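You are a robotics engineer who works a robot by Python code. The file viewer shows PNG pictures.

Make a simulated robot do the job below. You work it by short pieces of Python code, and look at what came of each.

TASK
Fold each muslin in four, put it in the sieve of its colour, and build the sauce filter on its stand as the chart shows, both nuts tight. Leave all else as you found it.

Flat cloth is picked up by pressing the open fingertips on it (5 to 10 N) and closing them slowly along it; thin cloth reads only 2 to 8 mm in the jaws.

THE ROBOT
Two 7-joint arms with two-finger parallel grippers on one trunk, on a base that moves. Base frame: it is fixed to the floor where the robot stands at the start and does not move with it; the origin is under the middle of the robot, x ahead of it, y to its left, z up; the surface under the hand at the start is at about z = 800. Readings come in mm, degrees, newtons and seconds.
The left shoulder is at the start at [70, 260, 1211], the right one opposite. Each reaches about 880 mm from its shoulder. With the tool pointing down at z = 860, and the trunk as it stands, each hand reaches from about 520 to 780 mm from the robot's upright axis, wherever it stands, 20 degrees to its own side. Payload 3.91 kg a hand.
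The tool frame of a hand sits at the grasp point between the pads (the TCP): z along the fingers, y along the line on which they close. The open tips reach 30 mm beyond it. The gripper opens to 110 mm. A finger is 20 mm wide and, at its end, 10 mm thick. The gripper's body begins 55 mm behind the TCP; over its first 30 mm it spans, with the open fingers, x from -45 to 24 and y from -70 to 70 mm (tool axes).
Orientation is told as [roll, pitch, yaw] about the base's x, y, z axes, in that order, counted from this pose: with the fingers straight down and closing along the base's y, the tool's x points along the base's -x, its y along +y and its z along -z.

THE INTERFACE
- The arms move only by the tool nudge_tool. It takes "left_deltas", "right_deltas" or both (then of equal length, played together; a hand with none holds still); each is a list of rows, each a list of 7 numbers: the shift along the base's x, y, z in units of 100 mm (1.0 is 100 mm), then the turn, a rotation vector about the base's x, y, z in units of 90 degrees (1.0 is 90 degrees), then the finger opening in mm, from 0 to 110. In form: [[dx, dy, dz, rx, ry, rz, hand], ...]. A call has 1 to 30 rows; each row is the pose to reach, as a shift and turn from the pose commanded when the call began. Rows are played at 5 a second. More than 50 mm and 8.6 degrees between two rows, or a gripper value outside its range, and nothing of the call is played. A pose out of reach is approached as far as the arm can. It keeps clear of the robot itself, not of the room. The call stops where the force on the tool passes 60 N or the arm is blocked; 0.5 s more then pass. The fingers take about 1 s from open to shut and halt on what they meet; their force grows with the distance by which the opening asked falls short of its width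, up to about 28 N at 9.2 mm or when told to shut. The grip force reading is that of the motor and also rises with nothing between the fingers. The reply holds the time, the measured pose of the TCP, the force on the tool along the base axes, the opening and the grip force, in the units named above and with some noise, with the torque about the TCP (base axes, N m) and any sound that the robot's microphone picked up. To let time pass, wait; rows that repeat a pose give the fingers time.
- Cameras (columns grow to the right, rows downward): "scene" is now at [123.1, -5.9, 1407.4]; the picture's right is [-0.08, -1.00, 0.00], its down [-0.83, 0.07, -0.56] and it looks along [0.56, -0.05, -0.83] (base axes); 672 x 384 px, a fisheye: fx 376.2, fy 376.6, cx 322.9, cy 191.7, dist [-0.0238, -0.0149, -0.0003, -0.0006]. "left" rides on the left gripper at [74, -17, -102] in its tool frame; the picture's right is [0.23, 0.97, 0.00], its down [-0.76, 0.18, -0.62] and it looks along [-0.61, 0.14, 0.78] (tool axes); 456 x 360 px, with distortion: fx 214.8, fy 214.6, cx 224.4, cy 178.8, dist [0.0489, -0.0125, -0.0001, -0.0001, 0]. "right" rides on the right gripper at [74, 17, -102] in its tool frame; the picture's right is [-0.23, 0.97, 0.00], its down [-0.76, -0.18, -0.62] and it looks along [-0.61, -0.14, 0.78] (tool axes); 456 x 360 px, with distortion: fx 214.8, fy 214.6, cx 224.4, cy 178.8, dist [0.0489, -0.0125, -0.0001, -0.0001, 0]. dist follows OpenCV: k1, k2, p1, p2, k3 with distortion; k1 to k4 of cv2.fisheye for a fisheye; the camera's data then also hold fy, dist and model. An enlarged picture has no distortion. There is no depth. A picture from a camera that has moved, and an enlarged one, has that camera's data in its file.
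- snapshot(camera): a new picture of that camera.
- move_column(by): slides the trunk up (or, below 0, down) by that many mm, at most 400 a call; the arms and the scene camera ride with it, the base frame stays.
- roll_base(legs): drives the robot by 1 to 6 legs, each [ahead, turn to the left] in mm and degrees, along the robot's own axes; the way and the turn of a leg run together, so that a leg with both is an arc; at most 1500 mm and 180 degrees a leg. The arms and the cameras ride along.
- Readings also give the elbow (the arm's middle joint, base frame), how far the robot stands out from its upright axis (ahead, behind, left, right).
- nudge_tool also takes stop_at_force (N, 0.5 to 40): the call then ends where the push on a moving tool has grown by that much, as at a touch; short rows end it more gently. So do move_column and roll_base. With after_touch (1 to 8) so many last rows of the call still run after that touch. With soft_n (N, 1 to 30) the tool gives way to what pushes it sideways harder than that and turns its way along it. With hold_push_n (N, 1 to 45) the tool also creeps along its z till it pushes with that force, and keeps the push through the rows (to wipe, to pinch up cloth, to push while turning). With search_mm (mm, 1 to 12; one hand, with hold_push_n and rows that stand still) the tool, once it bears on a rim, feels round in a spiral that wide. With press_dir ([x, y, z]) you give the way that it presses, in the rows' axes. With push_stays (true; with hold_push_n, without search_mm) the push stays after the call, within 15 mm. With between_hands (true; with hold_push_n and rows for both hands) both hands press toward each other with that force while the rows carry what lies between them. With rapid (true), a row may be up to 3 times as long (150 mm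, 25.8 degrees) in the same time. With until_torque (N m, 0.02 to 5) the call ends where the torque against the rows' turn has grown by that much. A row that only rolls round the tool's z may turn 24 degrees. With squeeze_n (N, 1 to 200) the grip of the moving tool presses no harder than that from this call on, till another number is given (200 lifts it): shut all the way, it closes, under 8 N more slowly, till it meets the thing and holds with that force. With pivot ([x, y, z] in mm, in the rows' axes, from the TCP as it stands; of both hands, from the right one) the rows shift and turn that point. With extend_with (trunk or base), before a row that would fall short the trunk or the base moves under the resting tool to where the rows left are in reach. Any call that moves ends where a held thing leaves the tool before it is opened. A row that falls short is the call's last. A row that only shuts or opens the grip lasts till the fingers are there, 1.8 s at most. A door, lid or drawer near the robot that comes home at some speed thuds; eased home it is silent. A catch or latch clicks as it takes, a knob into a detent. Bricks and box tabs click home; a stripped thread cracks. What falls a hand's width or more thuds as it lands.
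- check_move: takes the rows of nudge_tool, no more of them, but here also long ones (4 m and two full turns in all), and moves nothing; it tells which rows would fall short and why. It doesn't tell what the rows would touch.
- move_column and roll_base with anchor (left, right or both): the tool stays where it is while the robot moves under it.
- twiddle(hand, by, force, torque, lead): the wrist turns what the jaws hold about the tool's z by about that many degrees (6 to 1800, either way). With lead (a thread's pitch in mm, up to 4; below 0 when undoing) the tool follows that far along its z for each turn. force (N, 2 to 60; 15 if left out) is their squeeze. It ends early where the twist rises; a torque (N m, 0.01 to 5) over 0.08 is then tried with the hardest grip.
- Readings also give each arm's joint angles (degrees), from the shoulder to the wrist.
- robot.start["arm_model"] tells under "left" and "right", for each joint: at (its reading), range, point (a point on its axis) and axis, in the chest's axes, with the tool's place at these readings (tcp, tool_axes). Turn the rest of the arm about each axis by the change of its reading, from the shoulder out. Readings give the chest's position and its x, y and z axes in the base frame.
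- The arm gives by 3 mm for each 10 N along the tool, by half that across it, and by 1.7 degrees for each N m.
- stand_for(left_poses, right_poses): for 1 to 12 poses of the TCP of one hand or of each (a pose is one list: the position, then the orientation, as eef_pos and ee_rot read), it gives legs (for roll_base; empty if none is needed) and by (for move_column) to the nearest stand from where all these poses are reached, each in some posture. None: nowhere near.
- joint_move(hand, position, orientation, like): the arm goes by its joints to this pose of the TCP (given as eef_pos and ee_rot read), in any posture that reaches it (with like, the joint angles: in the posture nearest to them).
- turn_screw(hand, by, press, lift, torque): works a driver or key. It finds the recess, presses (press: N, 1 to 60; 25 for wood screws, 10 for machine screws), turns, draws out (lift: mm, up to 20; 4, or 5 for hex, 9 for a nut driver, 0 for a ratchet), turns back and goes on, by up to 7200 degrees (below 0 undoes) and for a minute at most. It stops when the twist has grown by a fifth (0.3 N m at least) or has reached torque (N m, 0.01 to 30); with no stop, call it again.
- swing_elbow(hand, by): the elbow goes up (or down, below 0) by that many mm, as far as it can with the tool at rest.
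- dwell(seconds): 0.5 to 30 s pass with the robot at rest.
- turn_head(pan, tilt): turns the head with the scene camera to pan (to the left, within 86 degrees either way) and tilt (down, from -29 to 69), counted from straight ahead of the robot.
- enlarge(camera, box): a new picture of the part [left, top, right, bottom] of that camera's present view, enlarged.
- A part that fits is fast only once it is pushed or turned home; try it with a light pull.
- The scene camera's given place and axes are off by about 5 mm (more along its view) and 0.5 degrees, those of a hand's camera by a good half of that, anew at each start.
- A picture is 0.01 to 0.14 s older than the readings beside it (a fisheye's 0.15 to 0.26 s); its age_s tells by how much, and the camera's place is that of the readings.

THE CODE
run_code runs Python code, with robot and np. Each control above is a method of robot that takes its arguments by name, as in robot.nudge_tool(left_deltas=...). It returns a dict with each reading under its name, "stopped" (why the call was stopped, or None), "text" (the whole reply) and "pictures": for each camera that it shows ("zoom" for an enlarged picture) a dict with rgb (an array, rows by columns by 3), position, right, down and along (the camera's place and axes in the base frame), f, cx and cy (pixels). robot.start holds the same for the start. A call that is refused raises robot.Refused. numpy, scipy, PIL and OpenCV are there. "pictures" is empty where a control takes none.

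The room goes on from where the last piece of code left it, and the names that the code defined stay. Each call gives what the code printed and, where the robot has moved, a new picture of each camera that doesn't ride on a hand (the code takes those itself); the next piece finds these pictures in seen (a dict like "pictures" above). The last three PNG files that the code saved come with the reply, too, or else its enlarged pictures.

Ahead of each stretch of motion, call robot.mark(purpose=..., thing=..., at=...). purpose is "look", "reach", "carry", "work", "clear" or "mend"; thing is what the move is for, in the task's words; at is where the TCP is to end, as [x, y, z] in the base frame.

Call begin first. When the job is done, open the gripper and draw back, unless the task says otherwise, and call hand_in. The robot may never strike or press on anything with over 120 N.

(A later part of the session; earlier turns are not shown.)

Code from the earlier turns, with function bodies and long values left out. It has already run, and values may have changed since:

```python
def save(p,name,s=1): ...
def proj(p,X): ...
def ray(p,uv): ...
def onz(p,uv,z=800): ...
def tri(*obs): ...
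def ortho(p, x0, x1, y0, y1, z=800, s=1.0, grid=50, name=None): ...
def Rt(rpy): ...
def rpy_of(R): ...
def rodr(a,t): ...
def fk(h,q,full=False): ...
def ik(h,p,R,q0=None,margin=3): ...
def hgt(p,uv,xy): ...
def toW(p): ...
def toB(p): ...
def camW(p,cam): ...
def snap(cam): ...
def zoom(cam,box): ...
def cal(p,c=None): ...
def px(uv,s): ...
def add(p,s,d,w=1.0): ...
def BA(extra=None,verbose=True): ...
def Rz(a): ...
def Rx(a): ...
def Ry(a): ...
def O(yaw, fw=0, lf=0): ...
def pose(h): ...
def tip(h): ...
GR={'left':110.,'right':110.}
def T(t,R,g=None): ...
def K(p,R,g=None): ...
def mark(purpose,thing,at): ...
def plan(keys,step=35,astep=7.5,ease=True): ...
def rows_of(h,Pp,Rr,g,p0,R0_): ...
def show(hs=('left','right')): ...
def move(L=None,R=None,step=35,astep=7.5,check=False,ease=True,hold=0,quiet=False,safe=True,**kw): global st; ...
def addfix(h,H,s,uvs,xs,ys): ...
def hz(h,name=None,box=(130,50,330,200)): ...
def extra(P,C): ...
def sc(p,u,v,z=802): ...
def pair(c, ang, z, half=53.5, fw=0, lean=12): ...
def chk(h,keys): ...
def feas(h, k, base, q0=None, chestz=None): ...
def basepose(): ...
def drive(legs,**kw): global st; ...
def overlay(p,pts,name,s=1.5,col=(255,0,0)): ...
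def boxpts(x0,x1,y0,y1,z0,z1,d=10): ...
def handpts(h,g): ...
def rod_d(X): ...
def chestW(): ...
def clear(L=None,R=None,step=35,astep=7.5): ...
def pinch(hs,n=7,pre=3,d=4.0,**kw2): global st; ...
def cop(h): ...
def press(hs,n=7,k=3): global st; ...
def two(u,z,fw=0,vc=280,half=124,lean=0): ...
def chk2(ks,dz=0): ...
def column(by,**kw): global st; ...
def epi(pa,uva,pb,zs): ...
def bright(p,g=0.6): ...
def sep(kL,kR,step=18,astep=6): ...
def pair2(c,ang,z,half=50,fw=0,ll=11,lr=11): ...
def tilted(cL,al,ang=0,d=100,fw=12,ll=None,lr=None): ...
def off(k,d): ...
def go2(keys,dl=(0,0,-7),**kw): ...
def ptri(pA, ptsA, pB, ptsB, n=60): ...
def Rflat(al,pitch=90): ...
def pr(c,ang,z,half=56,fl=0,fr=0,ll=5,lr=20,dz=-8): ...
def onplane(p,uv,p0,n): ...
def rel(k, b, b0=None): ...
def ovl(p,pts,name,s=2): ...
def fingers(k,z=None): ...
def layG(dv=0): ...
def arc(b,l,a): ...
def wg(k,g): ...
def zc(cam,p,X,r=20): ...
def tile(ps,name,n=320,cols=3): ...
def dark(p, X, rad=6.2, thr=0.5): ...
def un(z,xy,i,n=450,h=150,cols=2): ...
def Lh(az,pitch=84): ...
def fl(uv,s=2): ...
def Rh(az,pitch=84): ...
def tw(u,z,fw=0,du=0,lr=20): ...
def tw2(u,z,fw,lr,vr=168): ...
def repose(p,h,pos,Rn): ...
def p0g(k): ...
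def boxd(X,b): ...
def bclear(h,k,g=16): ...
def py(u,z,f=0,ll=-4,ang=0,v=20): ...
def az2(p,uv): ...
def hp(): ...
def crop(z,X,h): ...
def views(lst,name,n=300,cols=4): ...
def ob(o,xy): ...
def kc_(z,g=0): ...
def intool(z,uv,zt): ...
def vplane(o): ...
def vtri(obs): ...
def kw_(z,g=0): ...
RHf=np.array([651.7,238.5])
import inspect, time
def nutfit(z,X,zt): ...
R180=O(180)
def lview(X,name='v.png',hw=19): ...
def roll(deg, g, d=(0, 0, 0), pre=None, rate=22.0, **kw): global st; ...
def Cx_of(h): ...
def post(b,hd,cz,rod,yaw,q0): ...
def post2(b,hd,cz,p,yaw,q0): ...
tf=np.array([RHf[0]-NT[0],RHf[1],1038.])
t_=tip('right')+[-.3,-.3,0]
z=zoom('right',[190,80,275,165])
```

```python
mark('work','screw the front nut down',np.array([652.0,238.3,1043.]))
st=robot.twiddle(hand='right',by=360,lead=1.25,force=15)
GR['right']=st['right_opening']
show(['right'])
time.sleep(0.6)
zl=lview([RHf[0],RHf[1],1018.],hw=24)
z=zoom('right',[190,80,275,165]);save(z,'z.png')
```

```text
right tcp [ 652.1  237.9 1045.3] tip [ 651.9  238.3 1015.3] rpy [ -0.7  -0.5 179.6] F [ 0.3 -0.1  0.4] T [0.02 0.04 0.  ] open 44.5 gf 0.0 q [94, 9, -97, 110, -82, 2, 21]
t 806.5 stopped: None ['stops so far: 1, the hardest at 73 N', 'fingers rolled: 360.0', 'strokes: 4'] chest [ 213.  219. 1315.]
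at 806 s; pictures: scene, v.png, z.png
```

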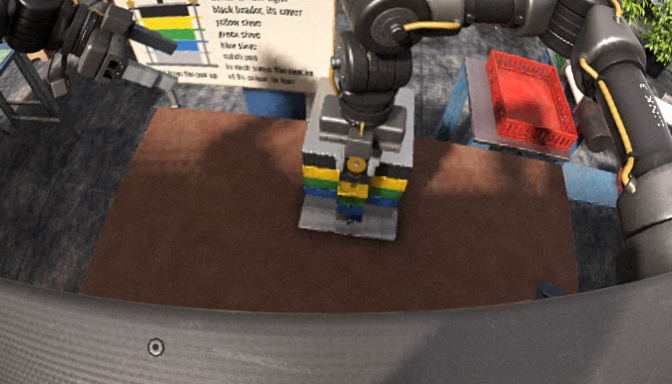

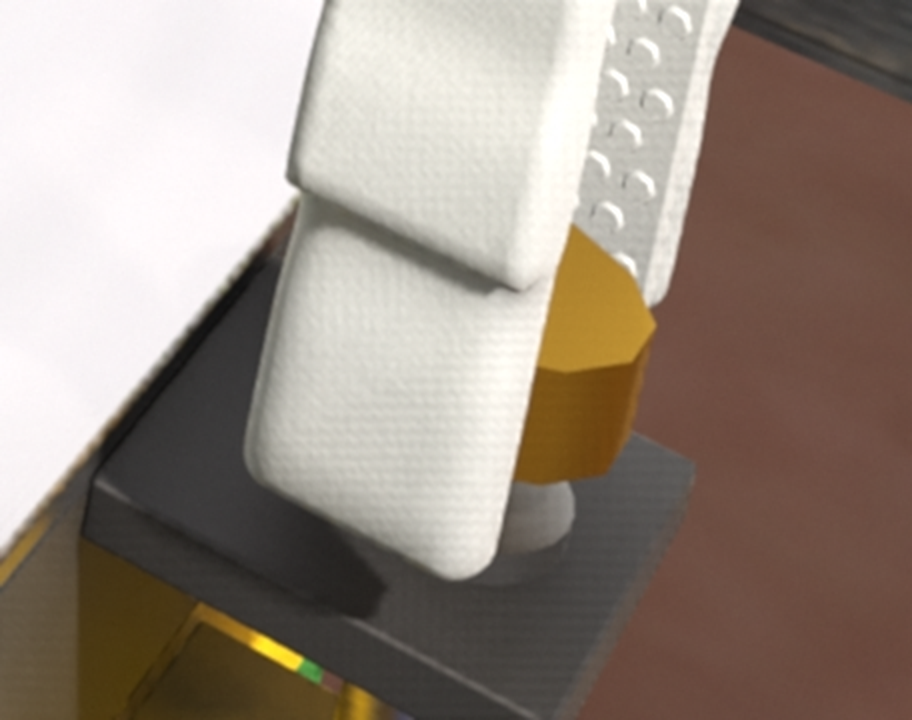

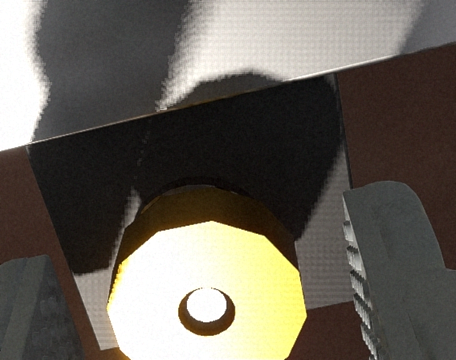

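```python
print(st['text'])
print(robot.check_move(right_deltas=[[0,0,0,0,0,-a/90,44] for a in list(range(15,121,15))+list(range(105,-121,-15))])['text'])
p,R=pose('right')
for ztop in (1025,1026,1027): print(ztop,nutfit(z,np.array([RHf[0]+4,RHf[1]+8,ztop]),ztop) if False else onz(cal(z),(207,311),ztop).round(2))
```

```text
time: 806.5
left_eef_pos: [787.0, 274.0, 1211.7]
left_ee_rot: [0.0, -44.6, -83.3]
left_wrist_force: [0.0, 0.6, -0.5]
left_mean force: [0.14, 0.7, -0.46]
left_torque: [-0.08, -0.01, -0.01]
left_opening: 71.0
left_finger_force: 0.0
left_joint angles: [107.6, 61.6, -94.9, 122.1, -48.6, 18.8, 89.1]
left_elbow: [634.0, 662.0, 1375.0]
right_eef_pos: [694.1, 10.2, 1045.3]
right_ee_rot: [-0.7, -0.5, 160.4]
right_wrist_force: [0.2, -0.2, 0.4]
right_mean force: [-0.19, -0.26, 0.36]
right_torque: [0.03, 0.03, 0.0]
right_opening: 44.5
right_finger_force: 0.0
right_joint angles: [94.5, 9.2, -96.7, 110.4, -82.0, 2.3, 21.1]
right_elbow: [666.0, -225.0, 1341.0]
trunk travel left (down, up): [-823.0, 117.0]
robot x, y, heading: [273.2, 133.5, -9.4]
stands out: [540.0, 280.0, 650.0, 350.0]
chest position: [273.3, 136.4, 1314.6]
chest axes: [[0.9859, -0.1672, -0.0004], [0.1672, 0.9859, 0.0], [0.0004, 0.0, 1.0]]
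head pan, tilt: [0.0, 60.0]
stops so far: 1, the hardest at 73 N
fingers rolled: 360.0
strokes: 4
every row is in reach
1025 [ 651.01  238.11 1025.  ]
1026 [ 651.63  237.97 1026.  ]
1027 [ 652.25  237.83 1027.  ]
at 806 s; pictures: scene
```

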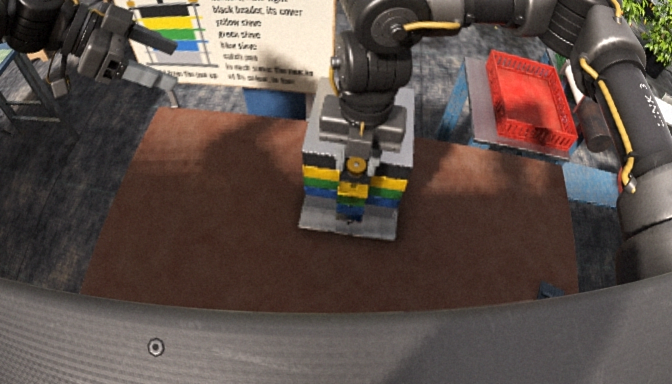

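```python
mark('work','screw the front nut down',np.array([651.9,238.2,1042.8]))
st=robot.twiddle(hand='right',by=720,lead=1.25,force=15)
GR['right']=st['right_opening']
show(['right']);print(st['right_elbow'])
time.sleep(0.6)
zl=lview([RHf[0],RHf[1],1015.],hw=24)
z=zoom('right',[190,80,275,165]);save(z,'z.png')
s=snap('scene');c=proj(cal(s),[[RHf[0],RHf[1],1012]])[0];zs=zoom('scene',[c[0]-28,c[1]-22,c[0]+28,c[1]+22]);save(zs,'s.png')
```

```text
right tcp [ 652.8  237.8 1043.3] tip [ 652.3  238.6 1013.3] rpy [ -1.4  -0.9 179. ] F [ 0.1 -0.4  0.5] T [0.05 0.03 0.  ] open 44.7 gf 0.0 q [94, 10, -97, 110, -81, 2, 21]
t 837.4 stopped: None ['stops so far: 1, the hardest at 73 N', 'fingers rolled: 720.0', 'strokes: 6'] chest [ 213.  219. 1313.]
[665.0, -229.0, 1339.0]
at 837 s; pictures: scene, v.png, z.png, s.png
```

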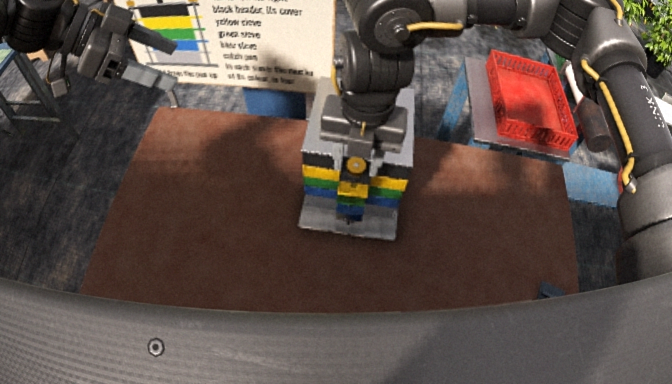

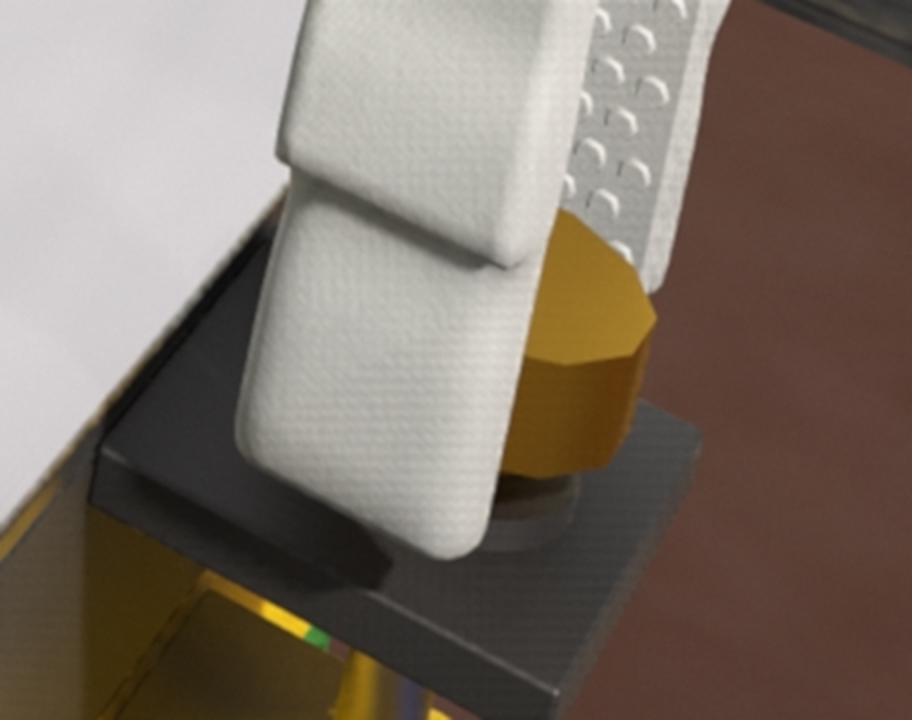

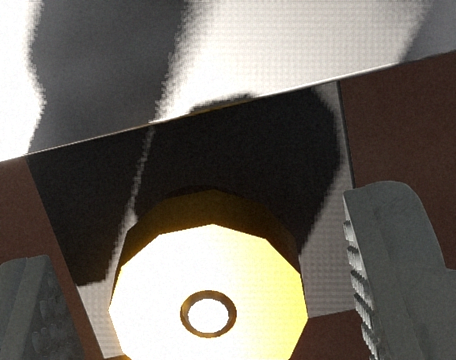

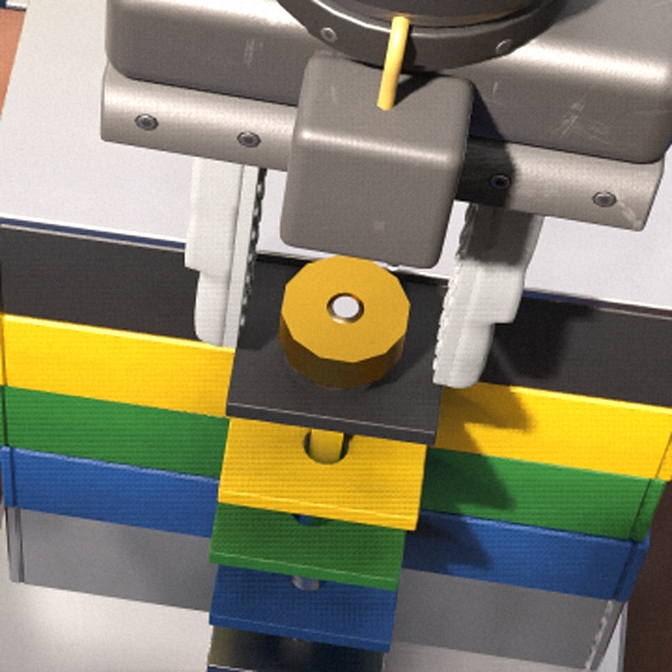

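```python
zr0=lview([883.5,238.6,1012.],'r0.png',hw=16)
mark('work','screw the front nut down to its washer',np.array([652.0,238.3,1042.5]))
st=robot.twiddle(hand='right',by=540,lead=1.25,force=15)
GR['right']=st['right_opening']
show(['right']);print(st['right_elbow'])
time.sleep(0.6)
zr1=lview([883.5,238.6,1012.],'r1.png',hw=16)
zl=lview([RHf[0],RHf[1],1015.],hw=24)
```

```text
right tcp [ 652.2  237.3 1041.5] tip [ 652.4  237.9 1011.5] rpy [  0.9   0.9 -58.7] F [-0.   0.1  0.5] T [-0.02 -0.01  0.  ] open 44.3 gf 0.1 q [98, 9, -103, 112, -75, 3, -99]
t 857.8 stopped: it turns too hard, or the strokes slip, at about 0.47 N m ['stops so far: 1, the hardest at 73 N', 'fingers rolled: 178.0', 'strokes: 5', 'stopped: it turns too hard, or the strokes slip, at about 0.47 N m'] chest [ 213.  219. 1313.]
[664.0, -223.0, 1361.0]
at 858 s; pictures: scene, r0.png, r1.png, v.png
```

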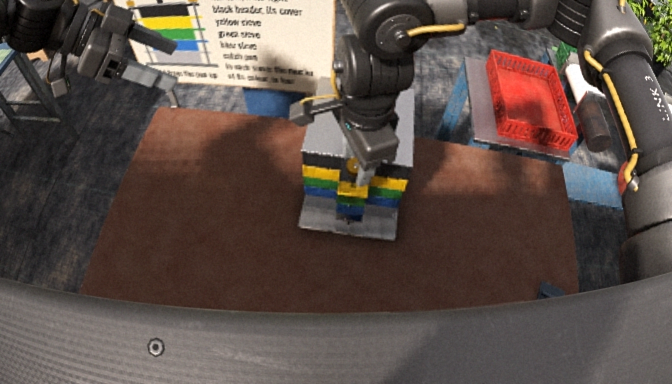

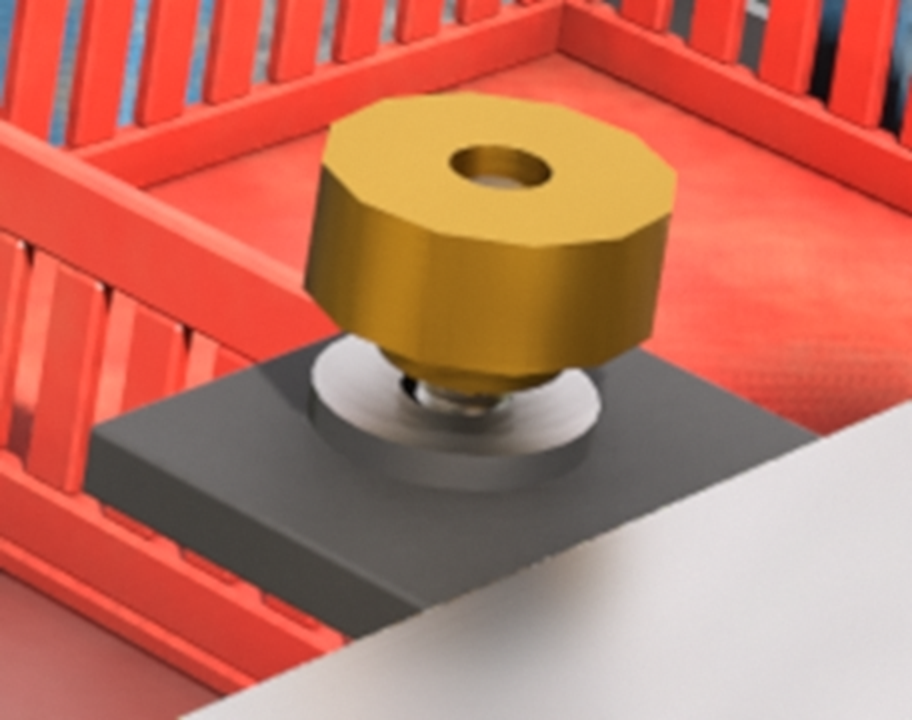

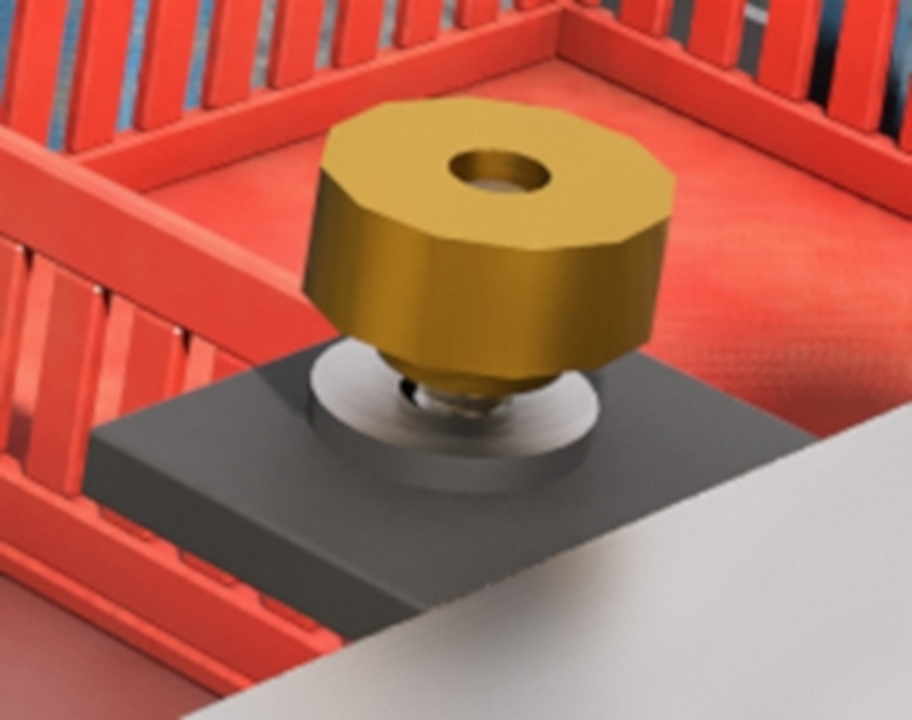

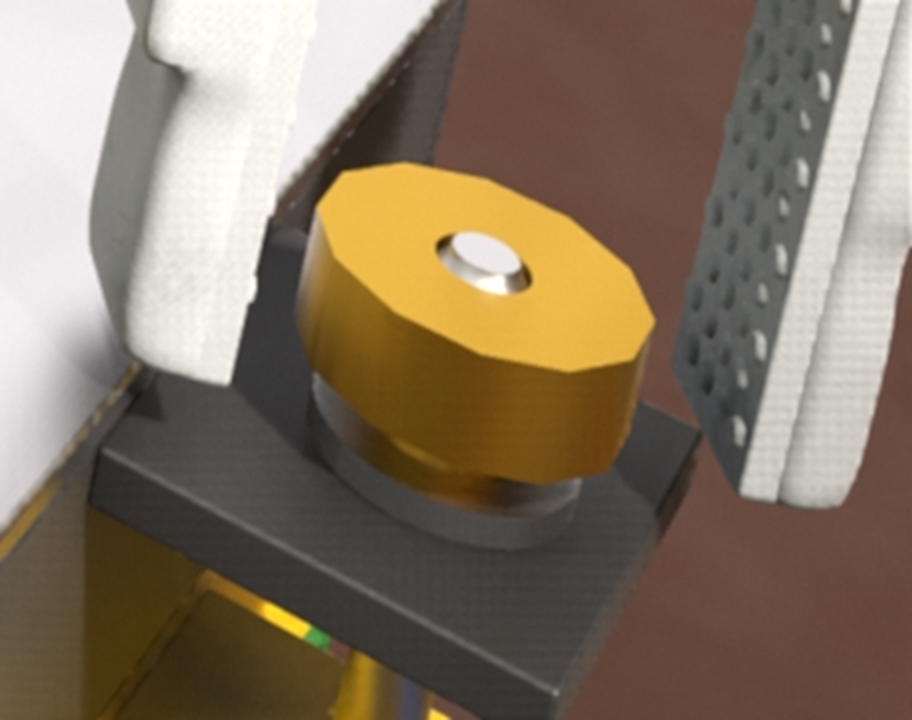

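```python
mark('work','tighten the front nut',np.array([652.2,237.6,1041.5]))
st=robot.twiddle(hand='right',by=90,lead=1.25,force=40,torque=0.8)
GR['right']=st['right_opening']
show(['right']);print(st['right_elbow'])
time.sleep(0.6)
zr1=lview([883.5,238.6,1012.],'r1.png',hw=16)
zl=lview([RHf[0],RHf[1],1015.],hw=24)
```

```text
right tcp [ 652.1  237.4 1041.3] tip [ 652.2  238.1 1011.3] rpy [  -1.1    0.8 -148.7] F [0.2 0.1 0.3] T [-0.01  0.03  0.01] open 44.5 gf 0.0 q [93, 10, -95, 111, -84, 0, -11]
t 863.1 stopped: None ['stops so far: 1, the hardest at 73 N', 'fingers rolled: 90.0', 'strokes: 2'] chest [ 213.  219. 1314.]
[665.0, -228.0, 1329.0]
at 863 s; pictures: scene, r1.png, v.png
```

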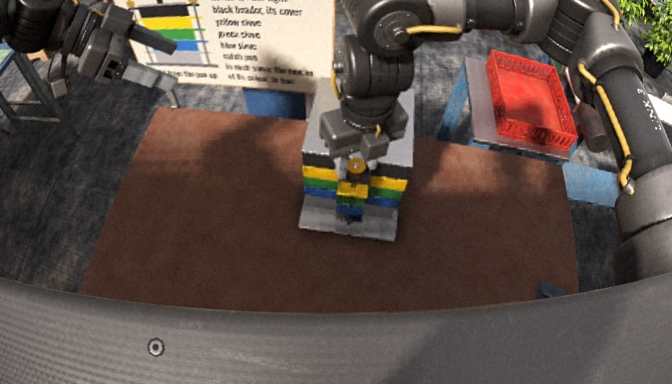

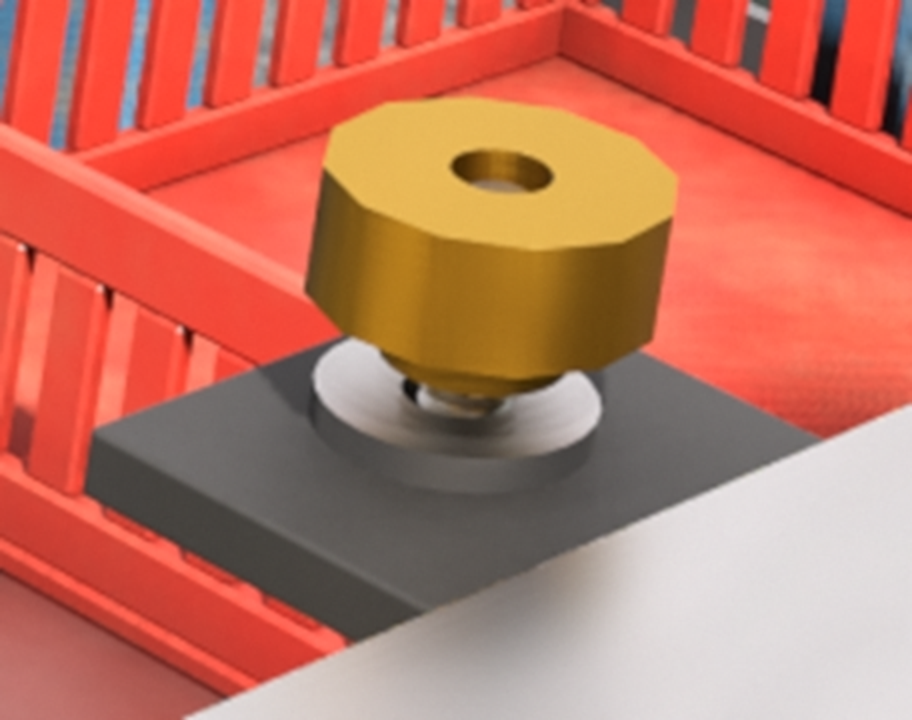

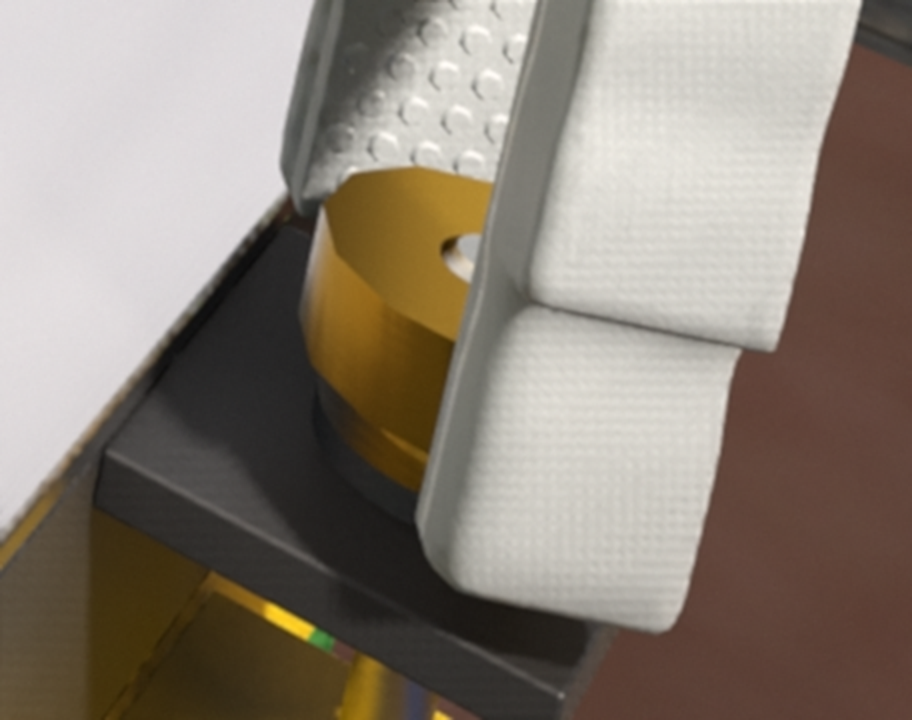

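```python
z0=zoom('right',[190,100,270,175]);save(z0,'z0.png')
mark('work','tighten the front nut',np.array([652.1,237.4,1041.3]))
st=robot.nudge_tool(right_deltas=[[0,0,0,0,0,0,0]]+[[0,0,0,0,0,-a/90,0] for a in (2,4.5,7,9.5,12,14,15,15,15)],squeeze_n=200,until_torque=1.0);GR['right']=0.
show(['right'])
time.sleep(0.5)
z=zoom('right',[190,100,270,175]);save(z,'z.png')
zl=lview([RHf[0],RHf[1],1015.],hw=24)
```

```text
right tcp [ 651.8  237.7 1041. ] tip [ 652.1  238.2 1011. ] rpy [  -0.9    0.8 -163.1] F [0.1 0.  0.2] T [-0.06 -0.02  0.27] open 29.0 gf 28.0 q [101, 8, -106, 112, -72, 4, 6]
t 866.0 stopped: None ["right joints allow a turn about the tool's z of: [160.0, -180.0]", 'stops so far: 1, the hardest at 73 N'] chest [ 213.  219. 1312.]
at 866 s; pictures: scene, z0.png, z.png, v.png
```

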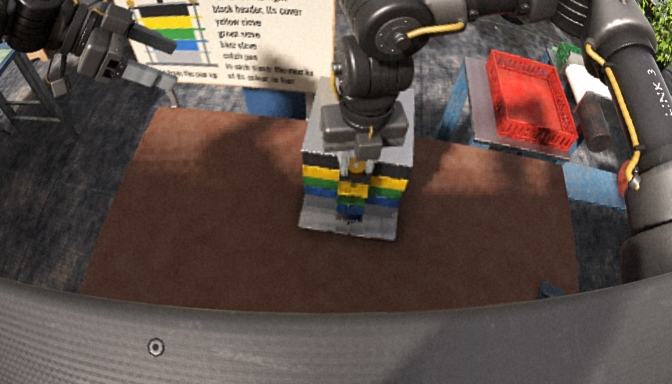

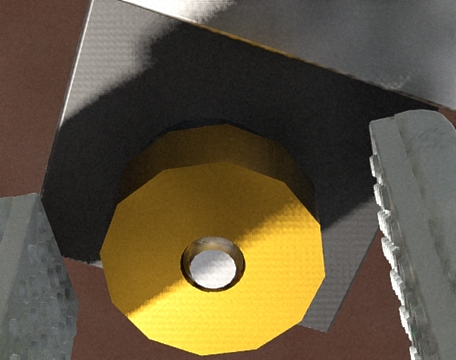

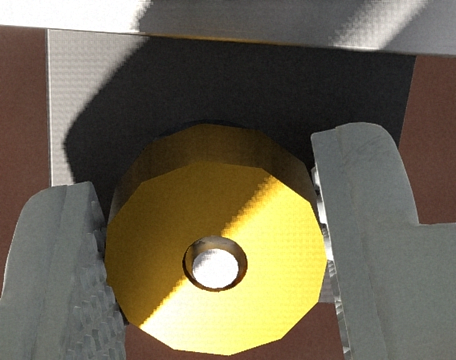

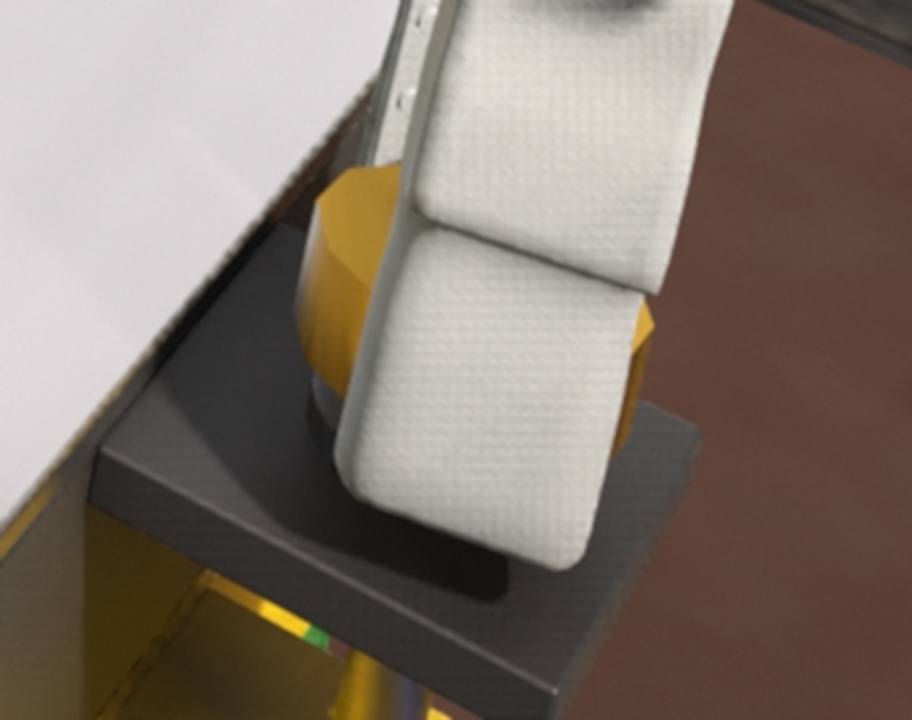

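```python
b=basepose()[:2]
def fam(hd,cz,p,yaw):
    Cx=Rz(hd);c=np.array([b[0],b[1],cz]);o=[]
    for q0 in ([85,10,-90,70,-84,0,-20],[95,15,-105,70,-75,10,-20],[103,20,-120,70,-65,20,-20],[110,20,-135,70,-55,30,-20]):
        q,e=ik('right',(np.array(p,float)-c)@Cx,Cx.T@O(yaw),q0,margin=1)
        el=fk('right',q,True)[2][3]
        o.append((q.round().astype(int).tolist(),int(el[2]),round(float(e),1)))
    return o
for hd,cz in ((10,1313),(24,1313),(24,1400),(28,1400)):
    print(hd,cz)
    for l in fam(hd,cz,(883.5,238.4,1043),180): print('   ',l)
```

```text
10 1313
    ([95, -7, -114, 33, -80, 23, -39], 17, 0.0)
    ([97, -6, -120, 39, -75, 28, -33], 27, 0.0)
    ([98, -6, -124, 42, -71, 31, -30], 34, 0.0)
    ([102, -6, -135, 50, -59, 38, -18], 56, 0.0)
24 1313
    ([94, 24, -101, 69, -83, 7, -21], 21, 0.0)
    ([97, 23, -107, 71, -79, 11, -19], 34, 0.0)
    ([103, 22, -120, 74, -68, 18, -13], 64, 0.0)
    ([108, 19, -132, 77, -58, 24, -7], 91, 0.0)
24 1400
    ([83, 23, -95, 62, -80, -2, -26], -47, 0.0)
    ([88, 22, -109, 66, -71, 7, -21], -19, 0.0)
    ([94, 20, -122, 69, -62, 14, -15], 6, 0.0)
    ([98, 18, -134, 72, -52, 19, -8], 29, 0.0)
28 1400
    ([82, 30, -93, 69, -81, -4, -23], -49, 0.0)
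    ([89, 29, -108, 72, -71, 4, -18], -18, 0.0)
    ([94, 27, -122, 75, -62, 11, -12], 10, 0.0)
    ([99, 24, -134, 78, -52, 16, -6], 36, 0.0)
at 866 s; pictures: none, as the robot has not moved
```

```python
mark('clear','front nut',np.array([652.,238.,1121.]))
st=robot.nudge_tool(right_deltas=[[0,0,0,0,0,0,44]]);GR['right']=44.
print(st['right_opening'],st['right_wrist_force'])
if st['right_opening']>38:
    st=robot.move_column(by=80);show(['right'])
    mark('reach','rear nut',np.array([883.5,238.4,1043.]))
    drive([[0,14]]);show()
    time.sleep(0.8)
    s=snap('scene');X=np.array([[883.5,238.4,1025.8],[651.7,238.5,1023.2]]);print(proj(cal(s),X))
    sl=snap('left');save(sl,'s.png',2);print(proj(cal(sl),X)*2)
```

```text
44.1 [0.1, -0.1, 0.1]
right tcp [ 652.8  237.6 1120.5] tip [ 653.   238.2 1090.5] rpy [  -0.9    0.8 -163.6] F [ 0.3 -0.1  0.1] T [0.03 0.05 0.  ] open 44.1 gf 0.0 q [101, 8, -106, 112, -72, 3, 6]
t 868.2 stopped: None ['stops so far: 1, the hardest at 73 N'] chest [ 214.  219. 1394.]
base [213.1 218.1  23.5] None
left tcp [ 569.1  613.4 1291.6] tip [ 582.6  597.2 1270.2] rpy [ -0.  -44.6 -50.4] F [-0.6  0.8 -0.7] T [-0.12 -0.09 -0.03] open 71.0 gf 0.0 q [108, 62, -95, 122, -49, 19, 89]
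right tcp [ 635.7  341.1 1121.2] tip [ 635.7  341.8 1091.2] rpy [  -1.1    0.8 -149.8] F [0.2 0.1 0.1] T [-0.02  0.03  0.  ] open 44.1 gf 0.1 q [101, 8, -106, 112, -72, 3, 6]
t 870.2 stopped: None ['stops so far: 1, the hardest at 73 N'] chest [ 214.  218. 1394.]
[[440.63340038 112.94204976]
 [411.12107383 204.2900261 ]]
[[429.1641973  210.63039761]
 [282.91705486 109.24876307]]
at 870 s; pictures: scene, s.png
```

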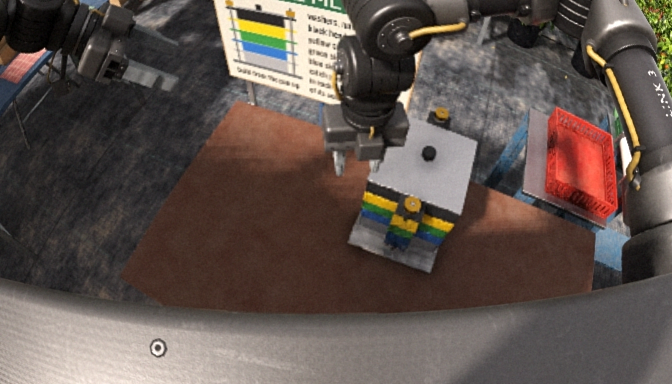

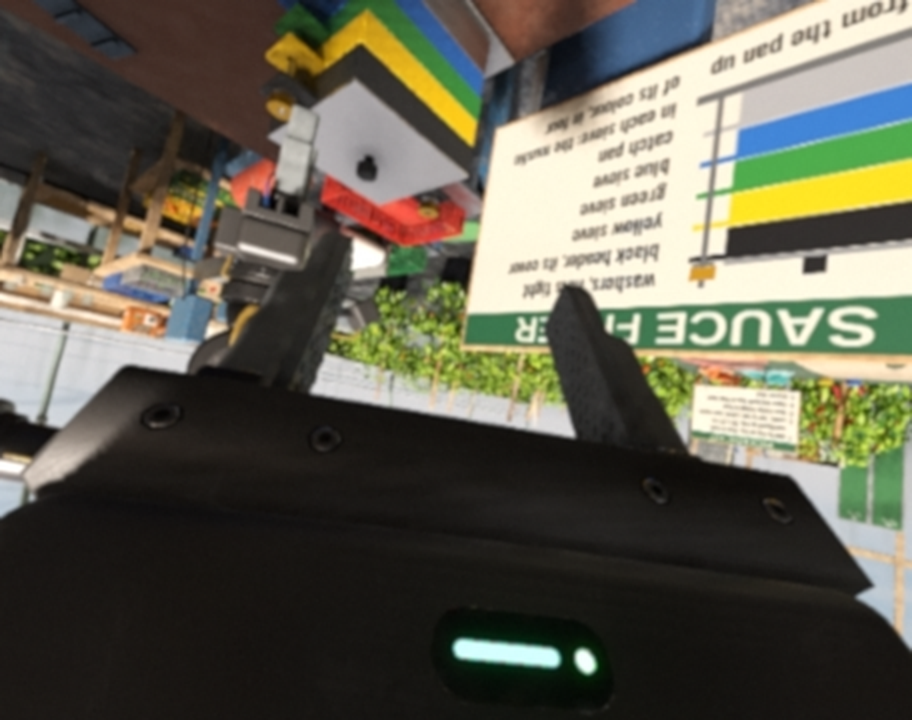

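```python
path=[T((800,275,1080),O(-170),44),T((878,240,1058),R180,44),T((883.5,238.4,1046),R180,44)]
if move(R=path,check=True):
    mark('reach','rear nut',np.array([883.5,238.4,1043.]))
    move(R=path,step=[36,26,12])
    time.sleep(0.8)
    z=zoom('right',[180,75,280,165]);save(z,'z.png',2)
    X=np.array([883.5,238.4,1025.8]);print(proj(cal(z),[X])*2)
    try: print(nutfit(z,X,1025.8))
    except Exception as e: print(e)
    zl=lview([883.5,238.6,1022.],hw=16)
```

```text
9 rows: every row is in reach
right tcp [ 883.   238.9 1075.6] tip [ 883.1  238.7 1045.6] rpy [  0.3   0.2 179.9] F [ 0.2 -0.2  0.2] T [ 0.03  0.02 -0.01] open 44.1 gf 0.1 q [97, 20, -120, 71, -67, 15, -15]
t 872.8 stopped: None ["right joints allow a turn about the tool's z of: [190.0, -170.0]", 'stops so far: 1, the hardest at 73 N'] chest [ 213.  219. 1392.]
[[433.17423498 448.42256381]]
(array([883.92408352, 236.18512893]), np.float64(40.461635371830816), np.float64(28.86168826810357), np.float64(0.2289347407719327))
at 873 s; pictures: scene, z.png, v.png
```

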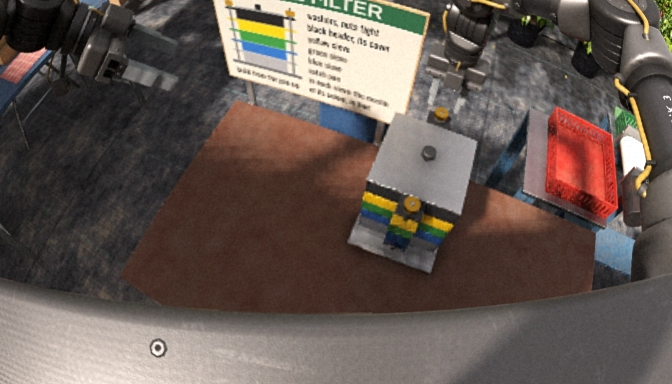

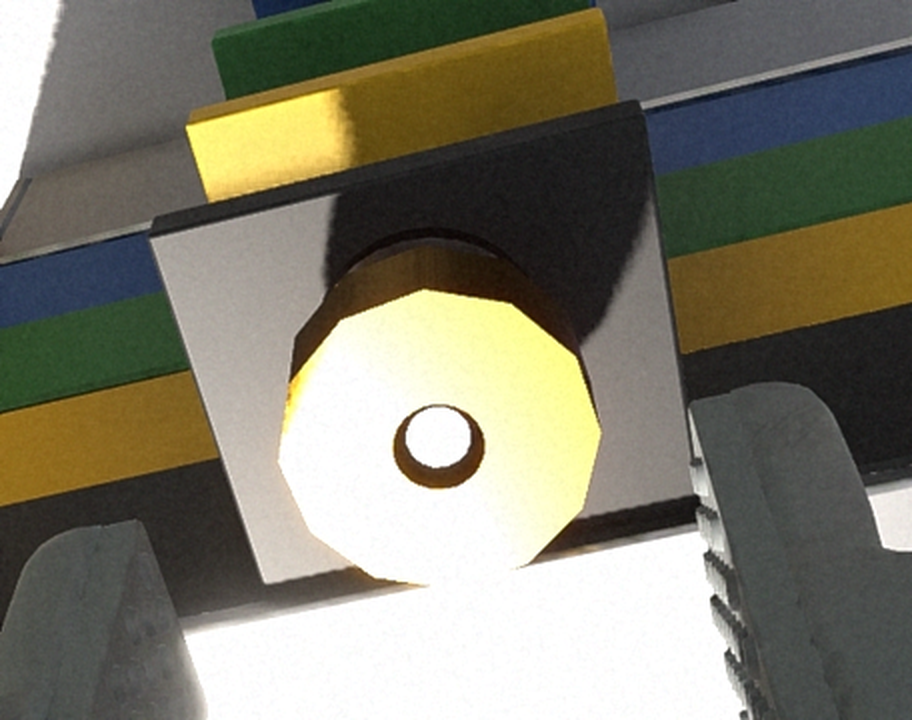

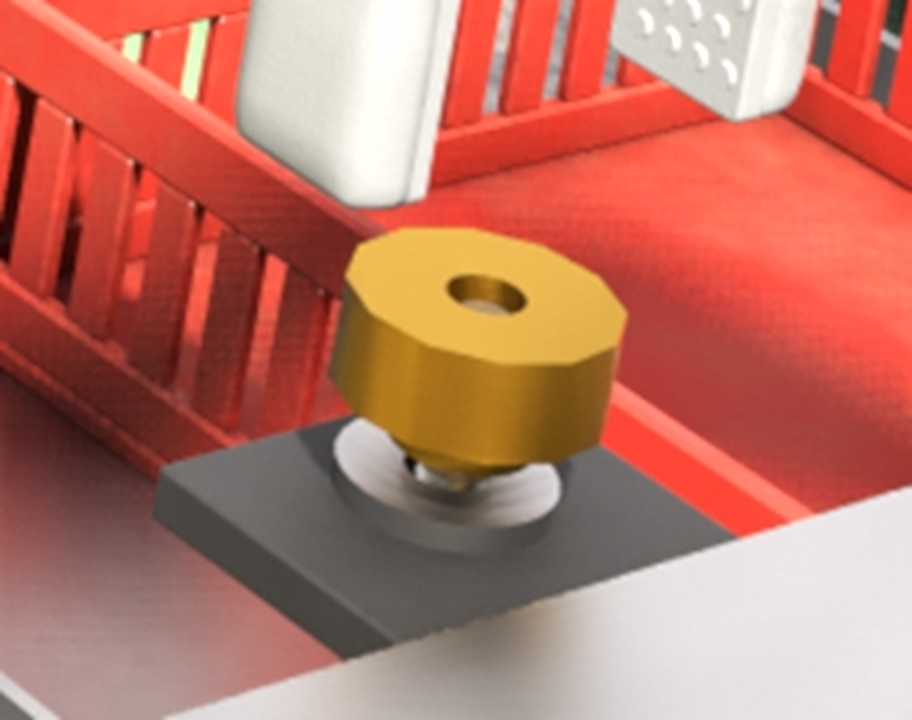

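```python
q=cal(z);c=onz(q,np.array([439,446])/2-.25,1026.)
cs=np.array([onz(q,np.array(u)/2-.25,1026.) for u in [(425,290),(511,304),(578,355),(601,431),(279,459),(340,318)]])-c
a=np.arctan2(cs[:,1],cs[:,0]);fa=(np.degrees(np.angle(np.exp(12j*a).mean()))/12+15)%30
yw=180+((fa+15)%30-15);print(c,np.hypot(cs[:,0],cs[:,1]).round(1),fa,yw)
assert np.linalg.norm(c[:2]-[883.5,238.4])<2
mark('reach','rear nut',np.array([c[0],c[1],1045.]))
move(R=[T((c[0],c[1],1032),O(yw),44),T((c[0],c[1],1015),O(yw),44)],step=9)
mark('work','screw the rear nut down and tighten it',np.array([c[0],c[1],1042.]))
st=robot.twiddle(hand='right',by=1200,lead=1.25,force=15,torque=0.8)
GR['right']=st['right_opening']
show(['right']);print(st['right_elbow'])
time.sleep(0.6)
zl=lview([883.5,238.6,1015.],hw=16)
z=zoom('right',[190,100,270,175]);save(z,'z.png')
```

```text
[ 883.76829843  237.83727782 1026.        ] [14.8 14.8 15.2 15.  14.9 15.1] 7.325443583778621 187.32544358377862
right tcp [ 883.5  237.6 1045.6] tip [ 883.5  237.6 1015.6] rpy [  -0.1   -0.1 -172.6] F [0.2 0.3 0.5] T [-0.03  0.03 -0.01] open 44.1 gf 0.1 q [94, 20, -121, 69, -63, 14, -23]
t 874.3 stopped: None ["right joints allow a turn about the tool's z of: [200.0, -160.0]", 'stops so far: 1, the hardest at 73 N'] chest [ 213.  219. 1392.]
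right tcp [ 884.3  238.4 1043.4] tip [ 884.2  238.3 1013.4] rpy [  0.2   0.  125.9] F [ 0.6 -0.1  0.2] T [0.03 0.07 0.  ] open 44.5 gf 0.1 q [85, 22, -99, 62, -78, 1, 28]
t 927.0 stopped: it turns too hard, or the strokes slip, at about 0.47 N m ['stops so far: 1, the hardest at 73 N', 'fingers rolled: 1112.0', 'strokes: 9', 'stopped: it turns too hard, or the strokes slip, at about 0.47 N m'] chest [ 213.  219. 1391.]
[730.0, -203.0, 1357.0]
at 927 s; pictures: scene, v.png, z.png
```

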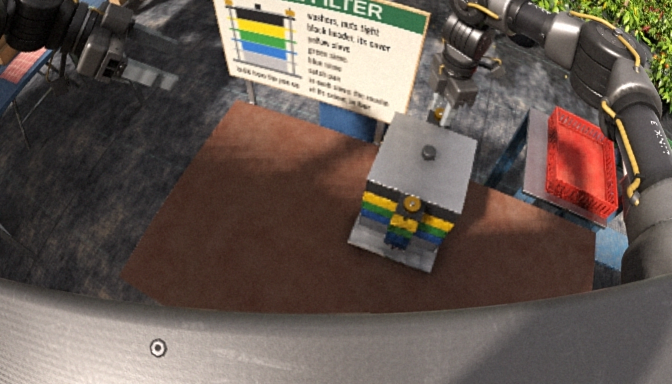

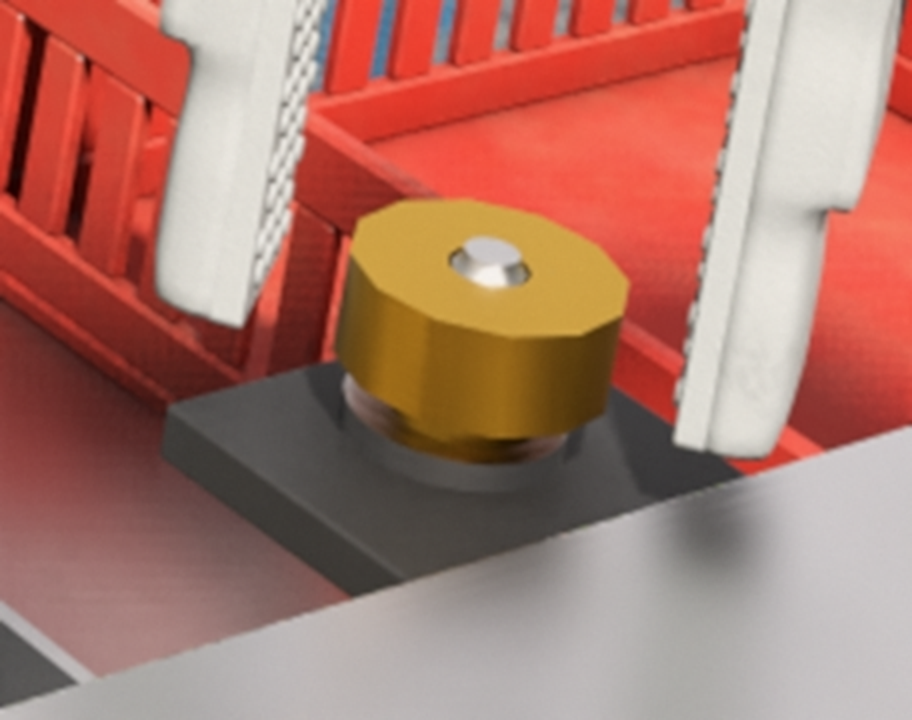

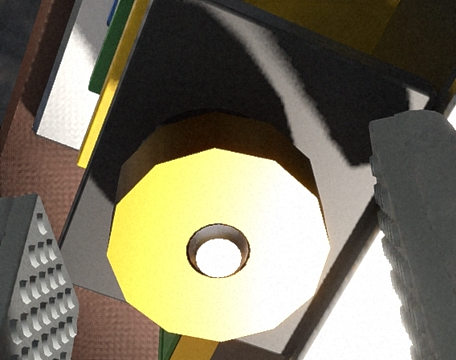

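```python
zF=lview([651.7,238.5,1015.],'f.png',hw=14)
zR=lview([883.5,238.6,1015.],'r.png',hw=14)
s=snap('scene');c=proj(cal(s),[[651.7,238.5,1012]])[0];zsF=zoom('scene',[c[0]-20,c[1]-20,c[0]+20,c[1]+20]);save(zsF,'s.png')
for z_,X in ((zF,(651.7,238.5)),(zR,(883.5,238.4))):
    q=cal(z_);d=np.array([*X,1015])-q['position'];print(np.linalg.norm(d),np.degrees(np.arcsin(-d[2]/np.linalg.norm(d))),[(np.array([912,720])-proj(q,[[*X,zz]])[0]*2-1.5).round(1) for zz in (1004,1007,1023,1025)],2*q['f']/np.linalg.norm(d))
```

```text
577.8148884469139 31.340374776346465 [array([420.1, 506.6]), array([429.3, 467.1]), array([478.7, 255.6]), array([484.9, 229.1])] 11.997267876971447
685.3052962903778 26.01075782637101 [array([435.7, 469.3]), array([441.1, 439.3]), array([470.4, 278.7]), array([474. , 258.5])] 10.115491646605758
at 927 s; pictures: f.png, r.png, s.png
```

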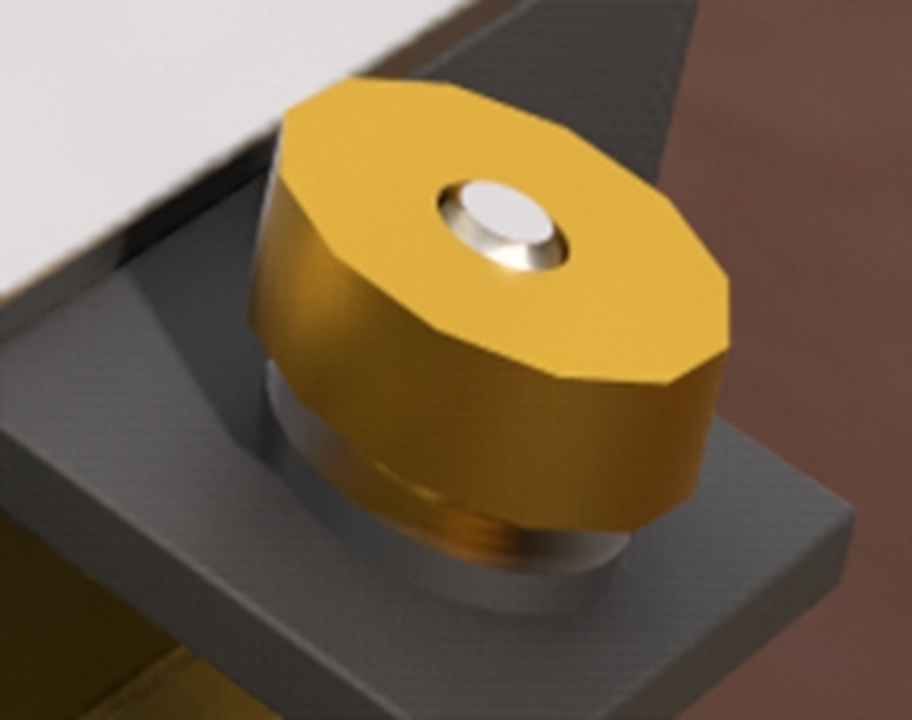

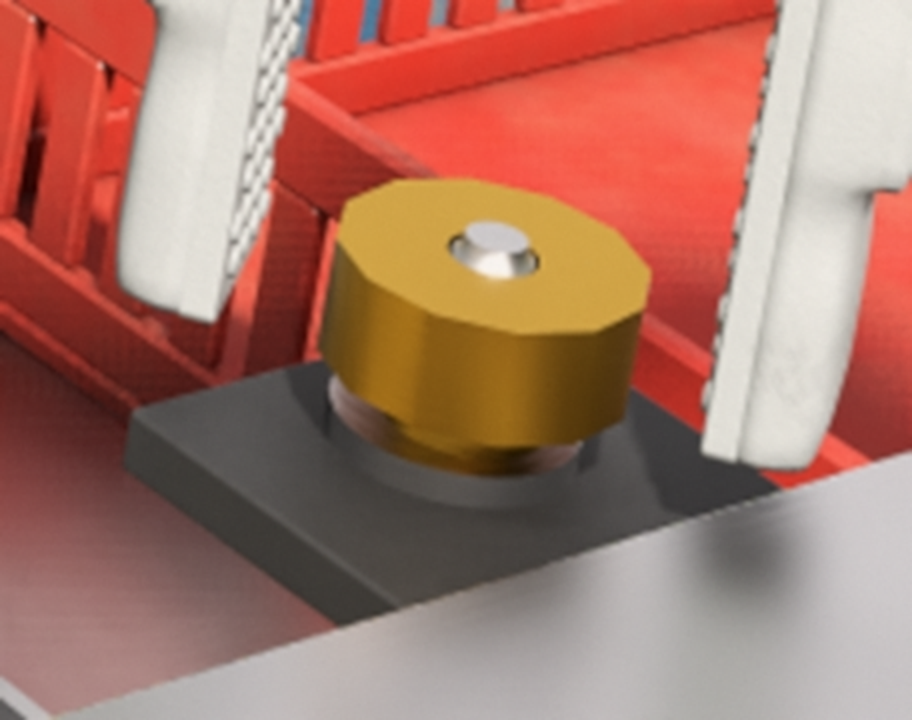

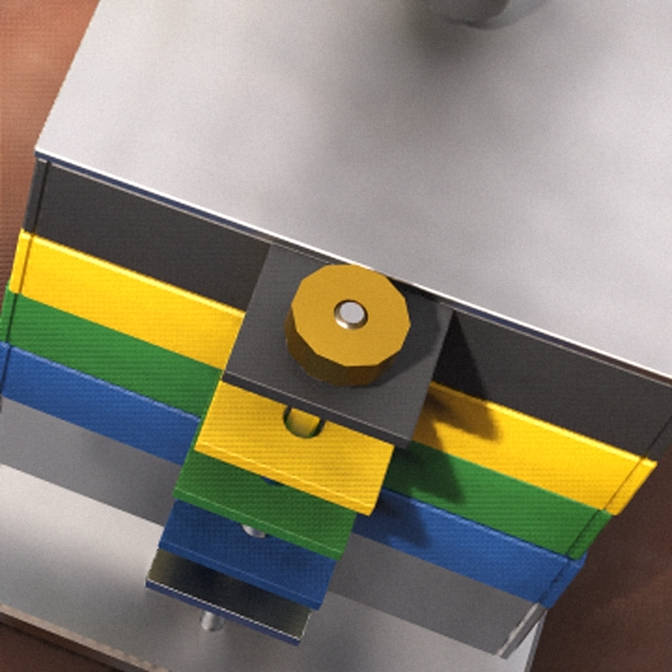

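```python
zrR=zoom('right',[160,40,310,180]);save(zrR,'rr.png',2)
c=proj(cal(s),[[651.7,238.5,1012]])[0];zsF=zoom('scene',[c[0]-11,c[1]-11,c[0]+11,c[1]+11]);save(zsF,'s.png',1.5);print(zsF['rgb'].shape,zrR['rgb'].shape)
```

```text
(672, 672, 3) (360, 456, 3)
at 927 s; pictures: rr.png, s.png
```

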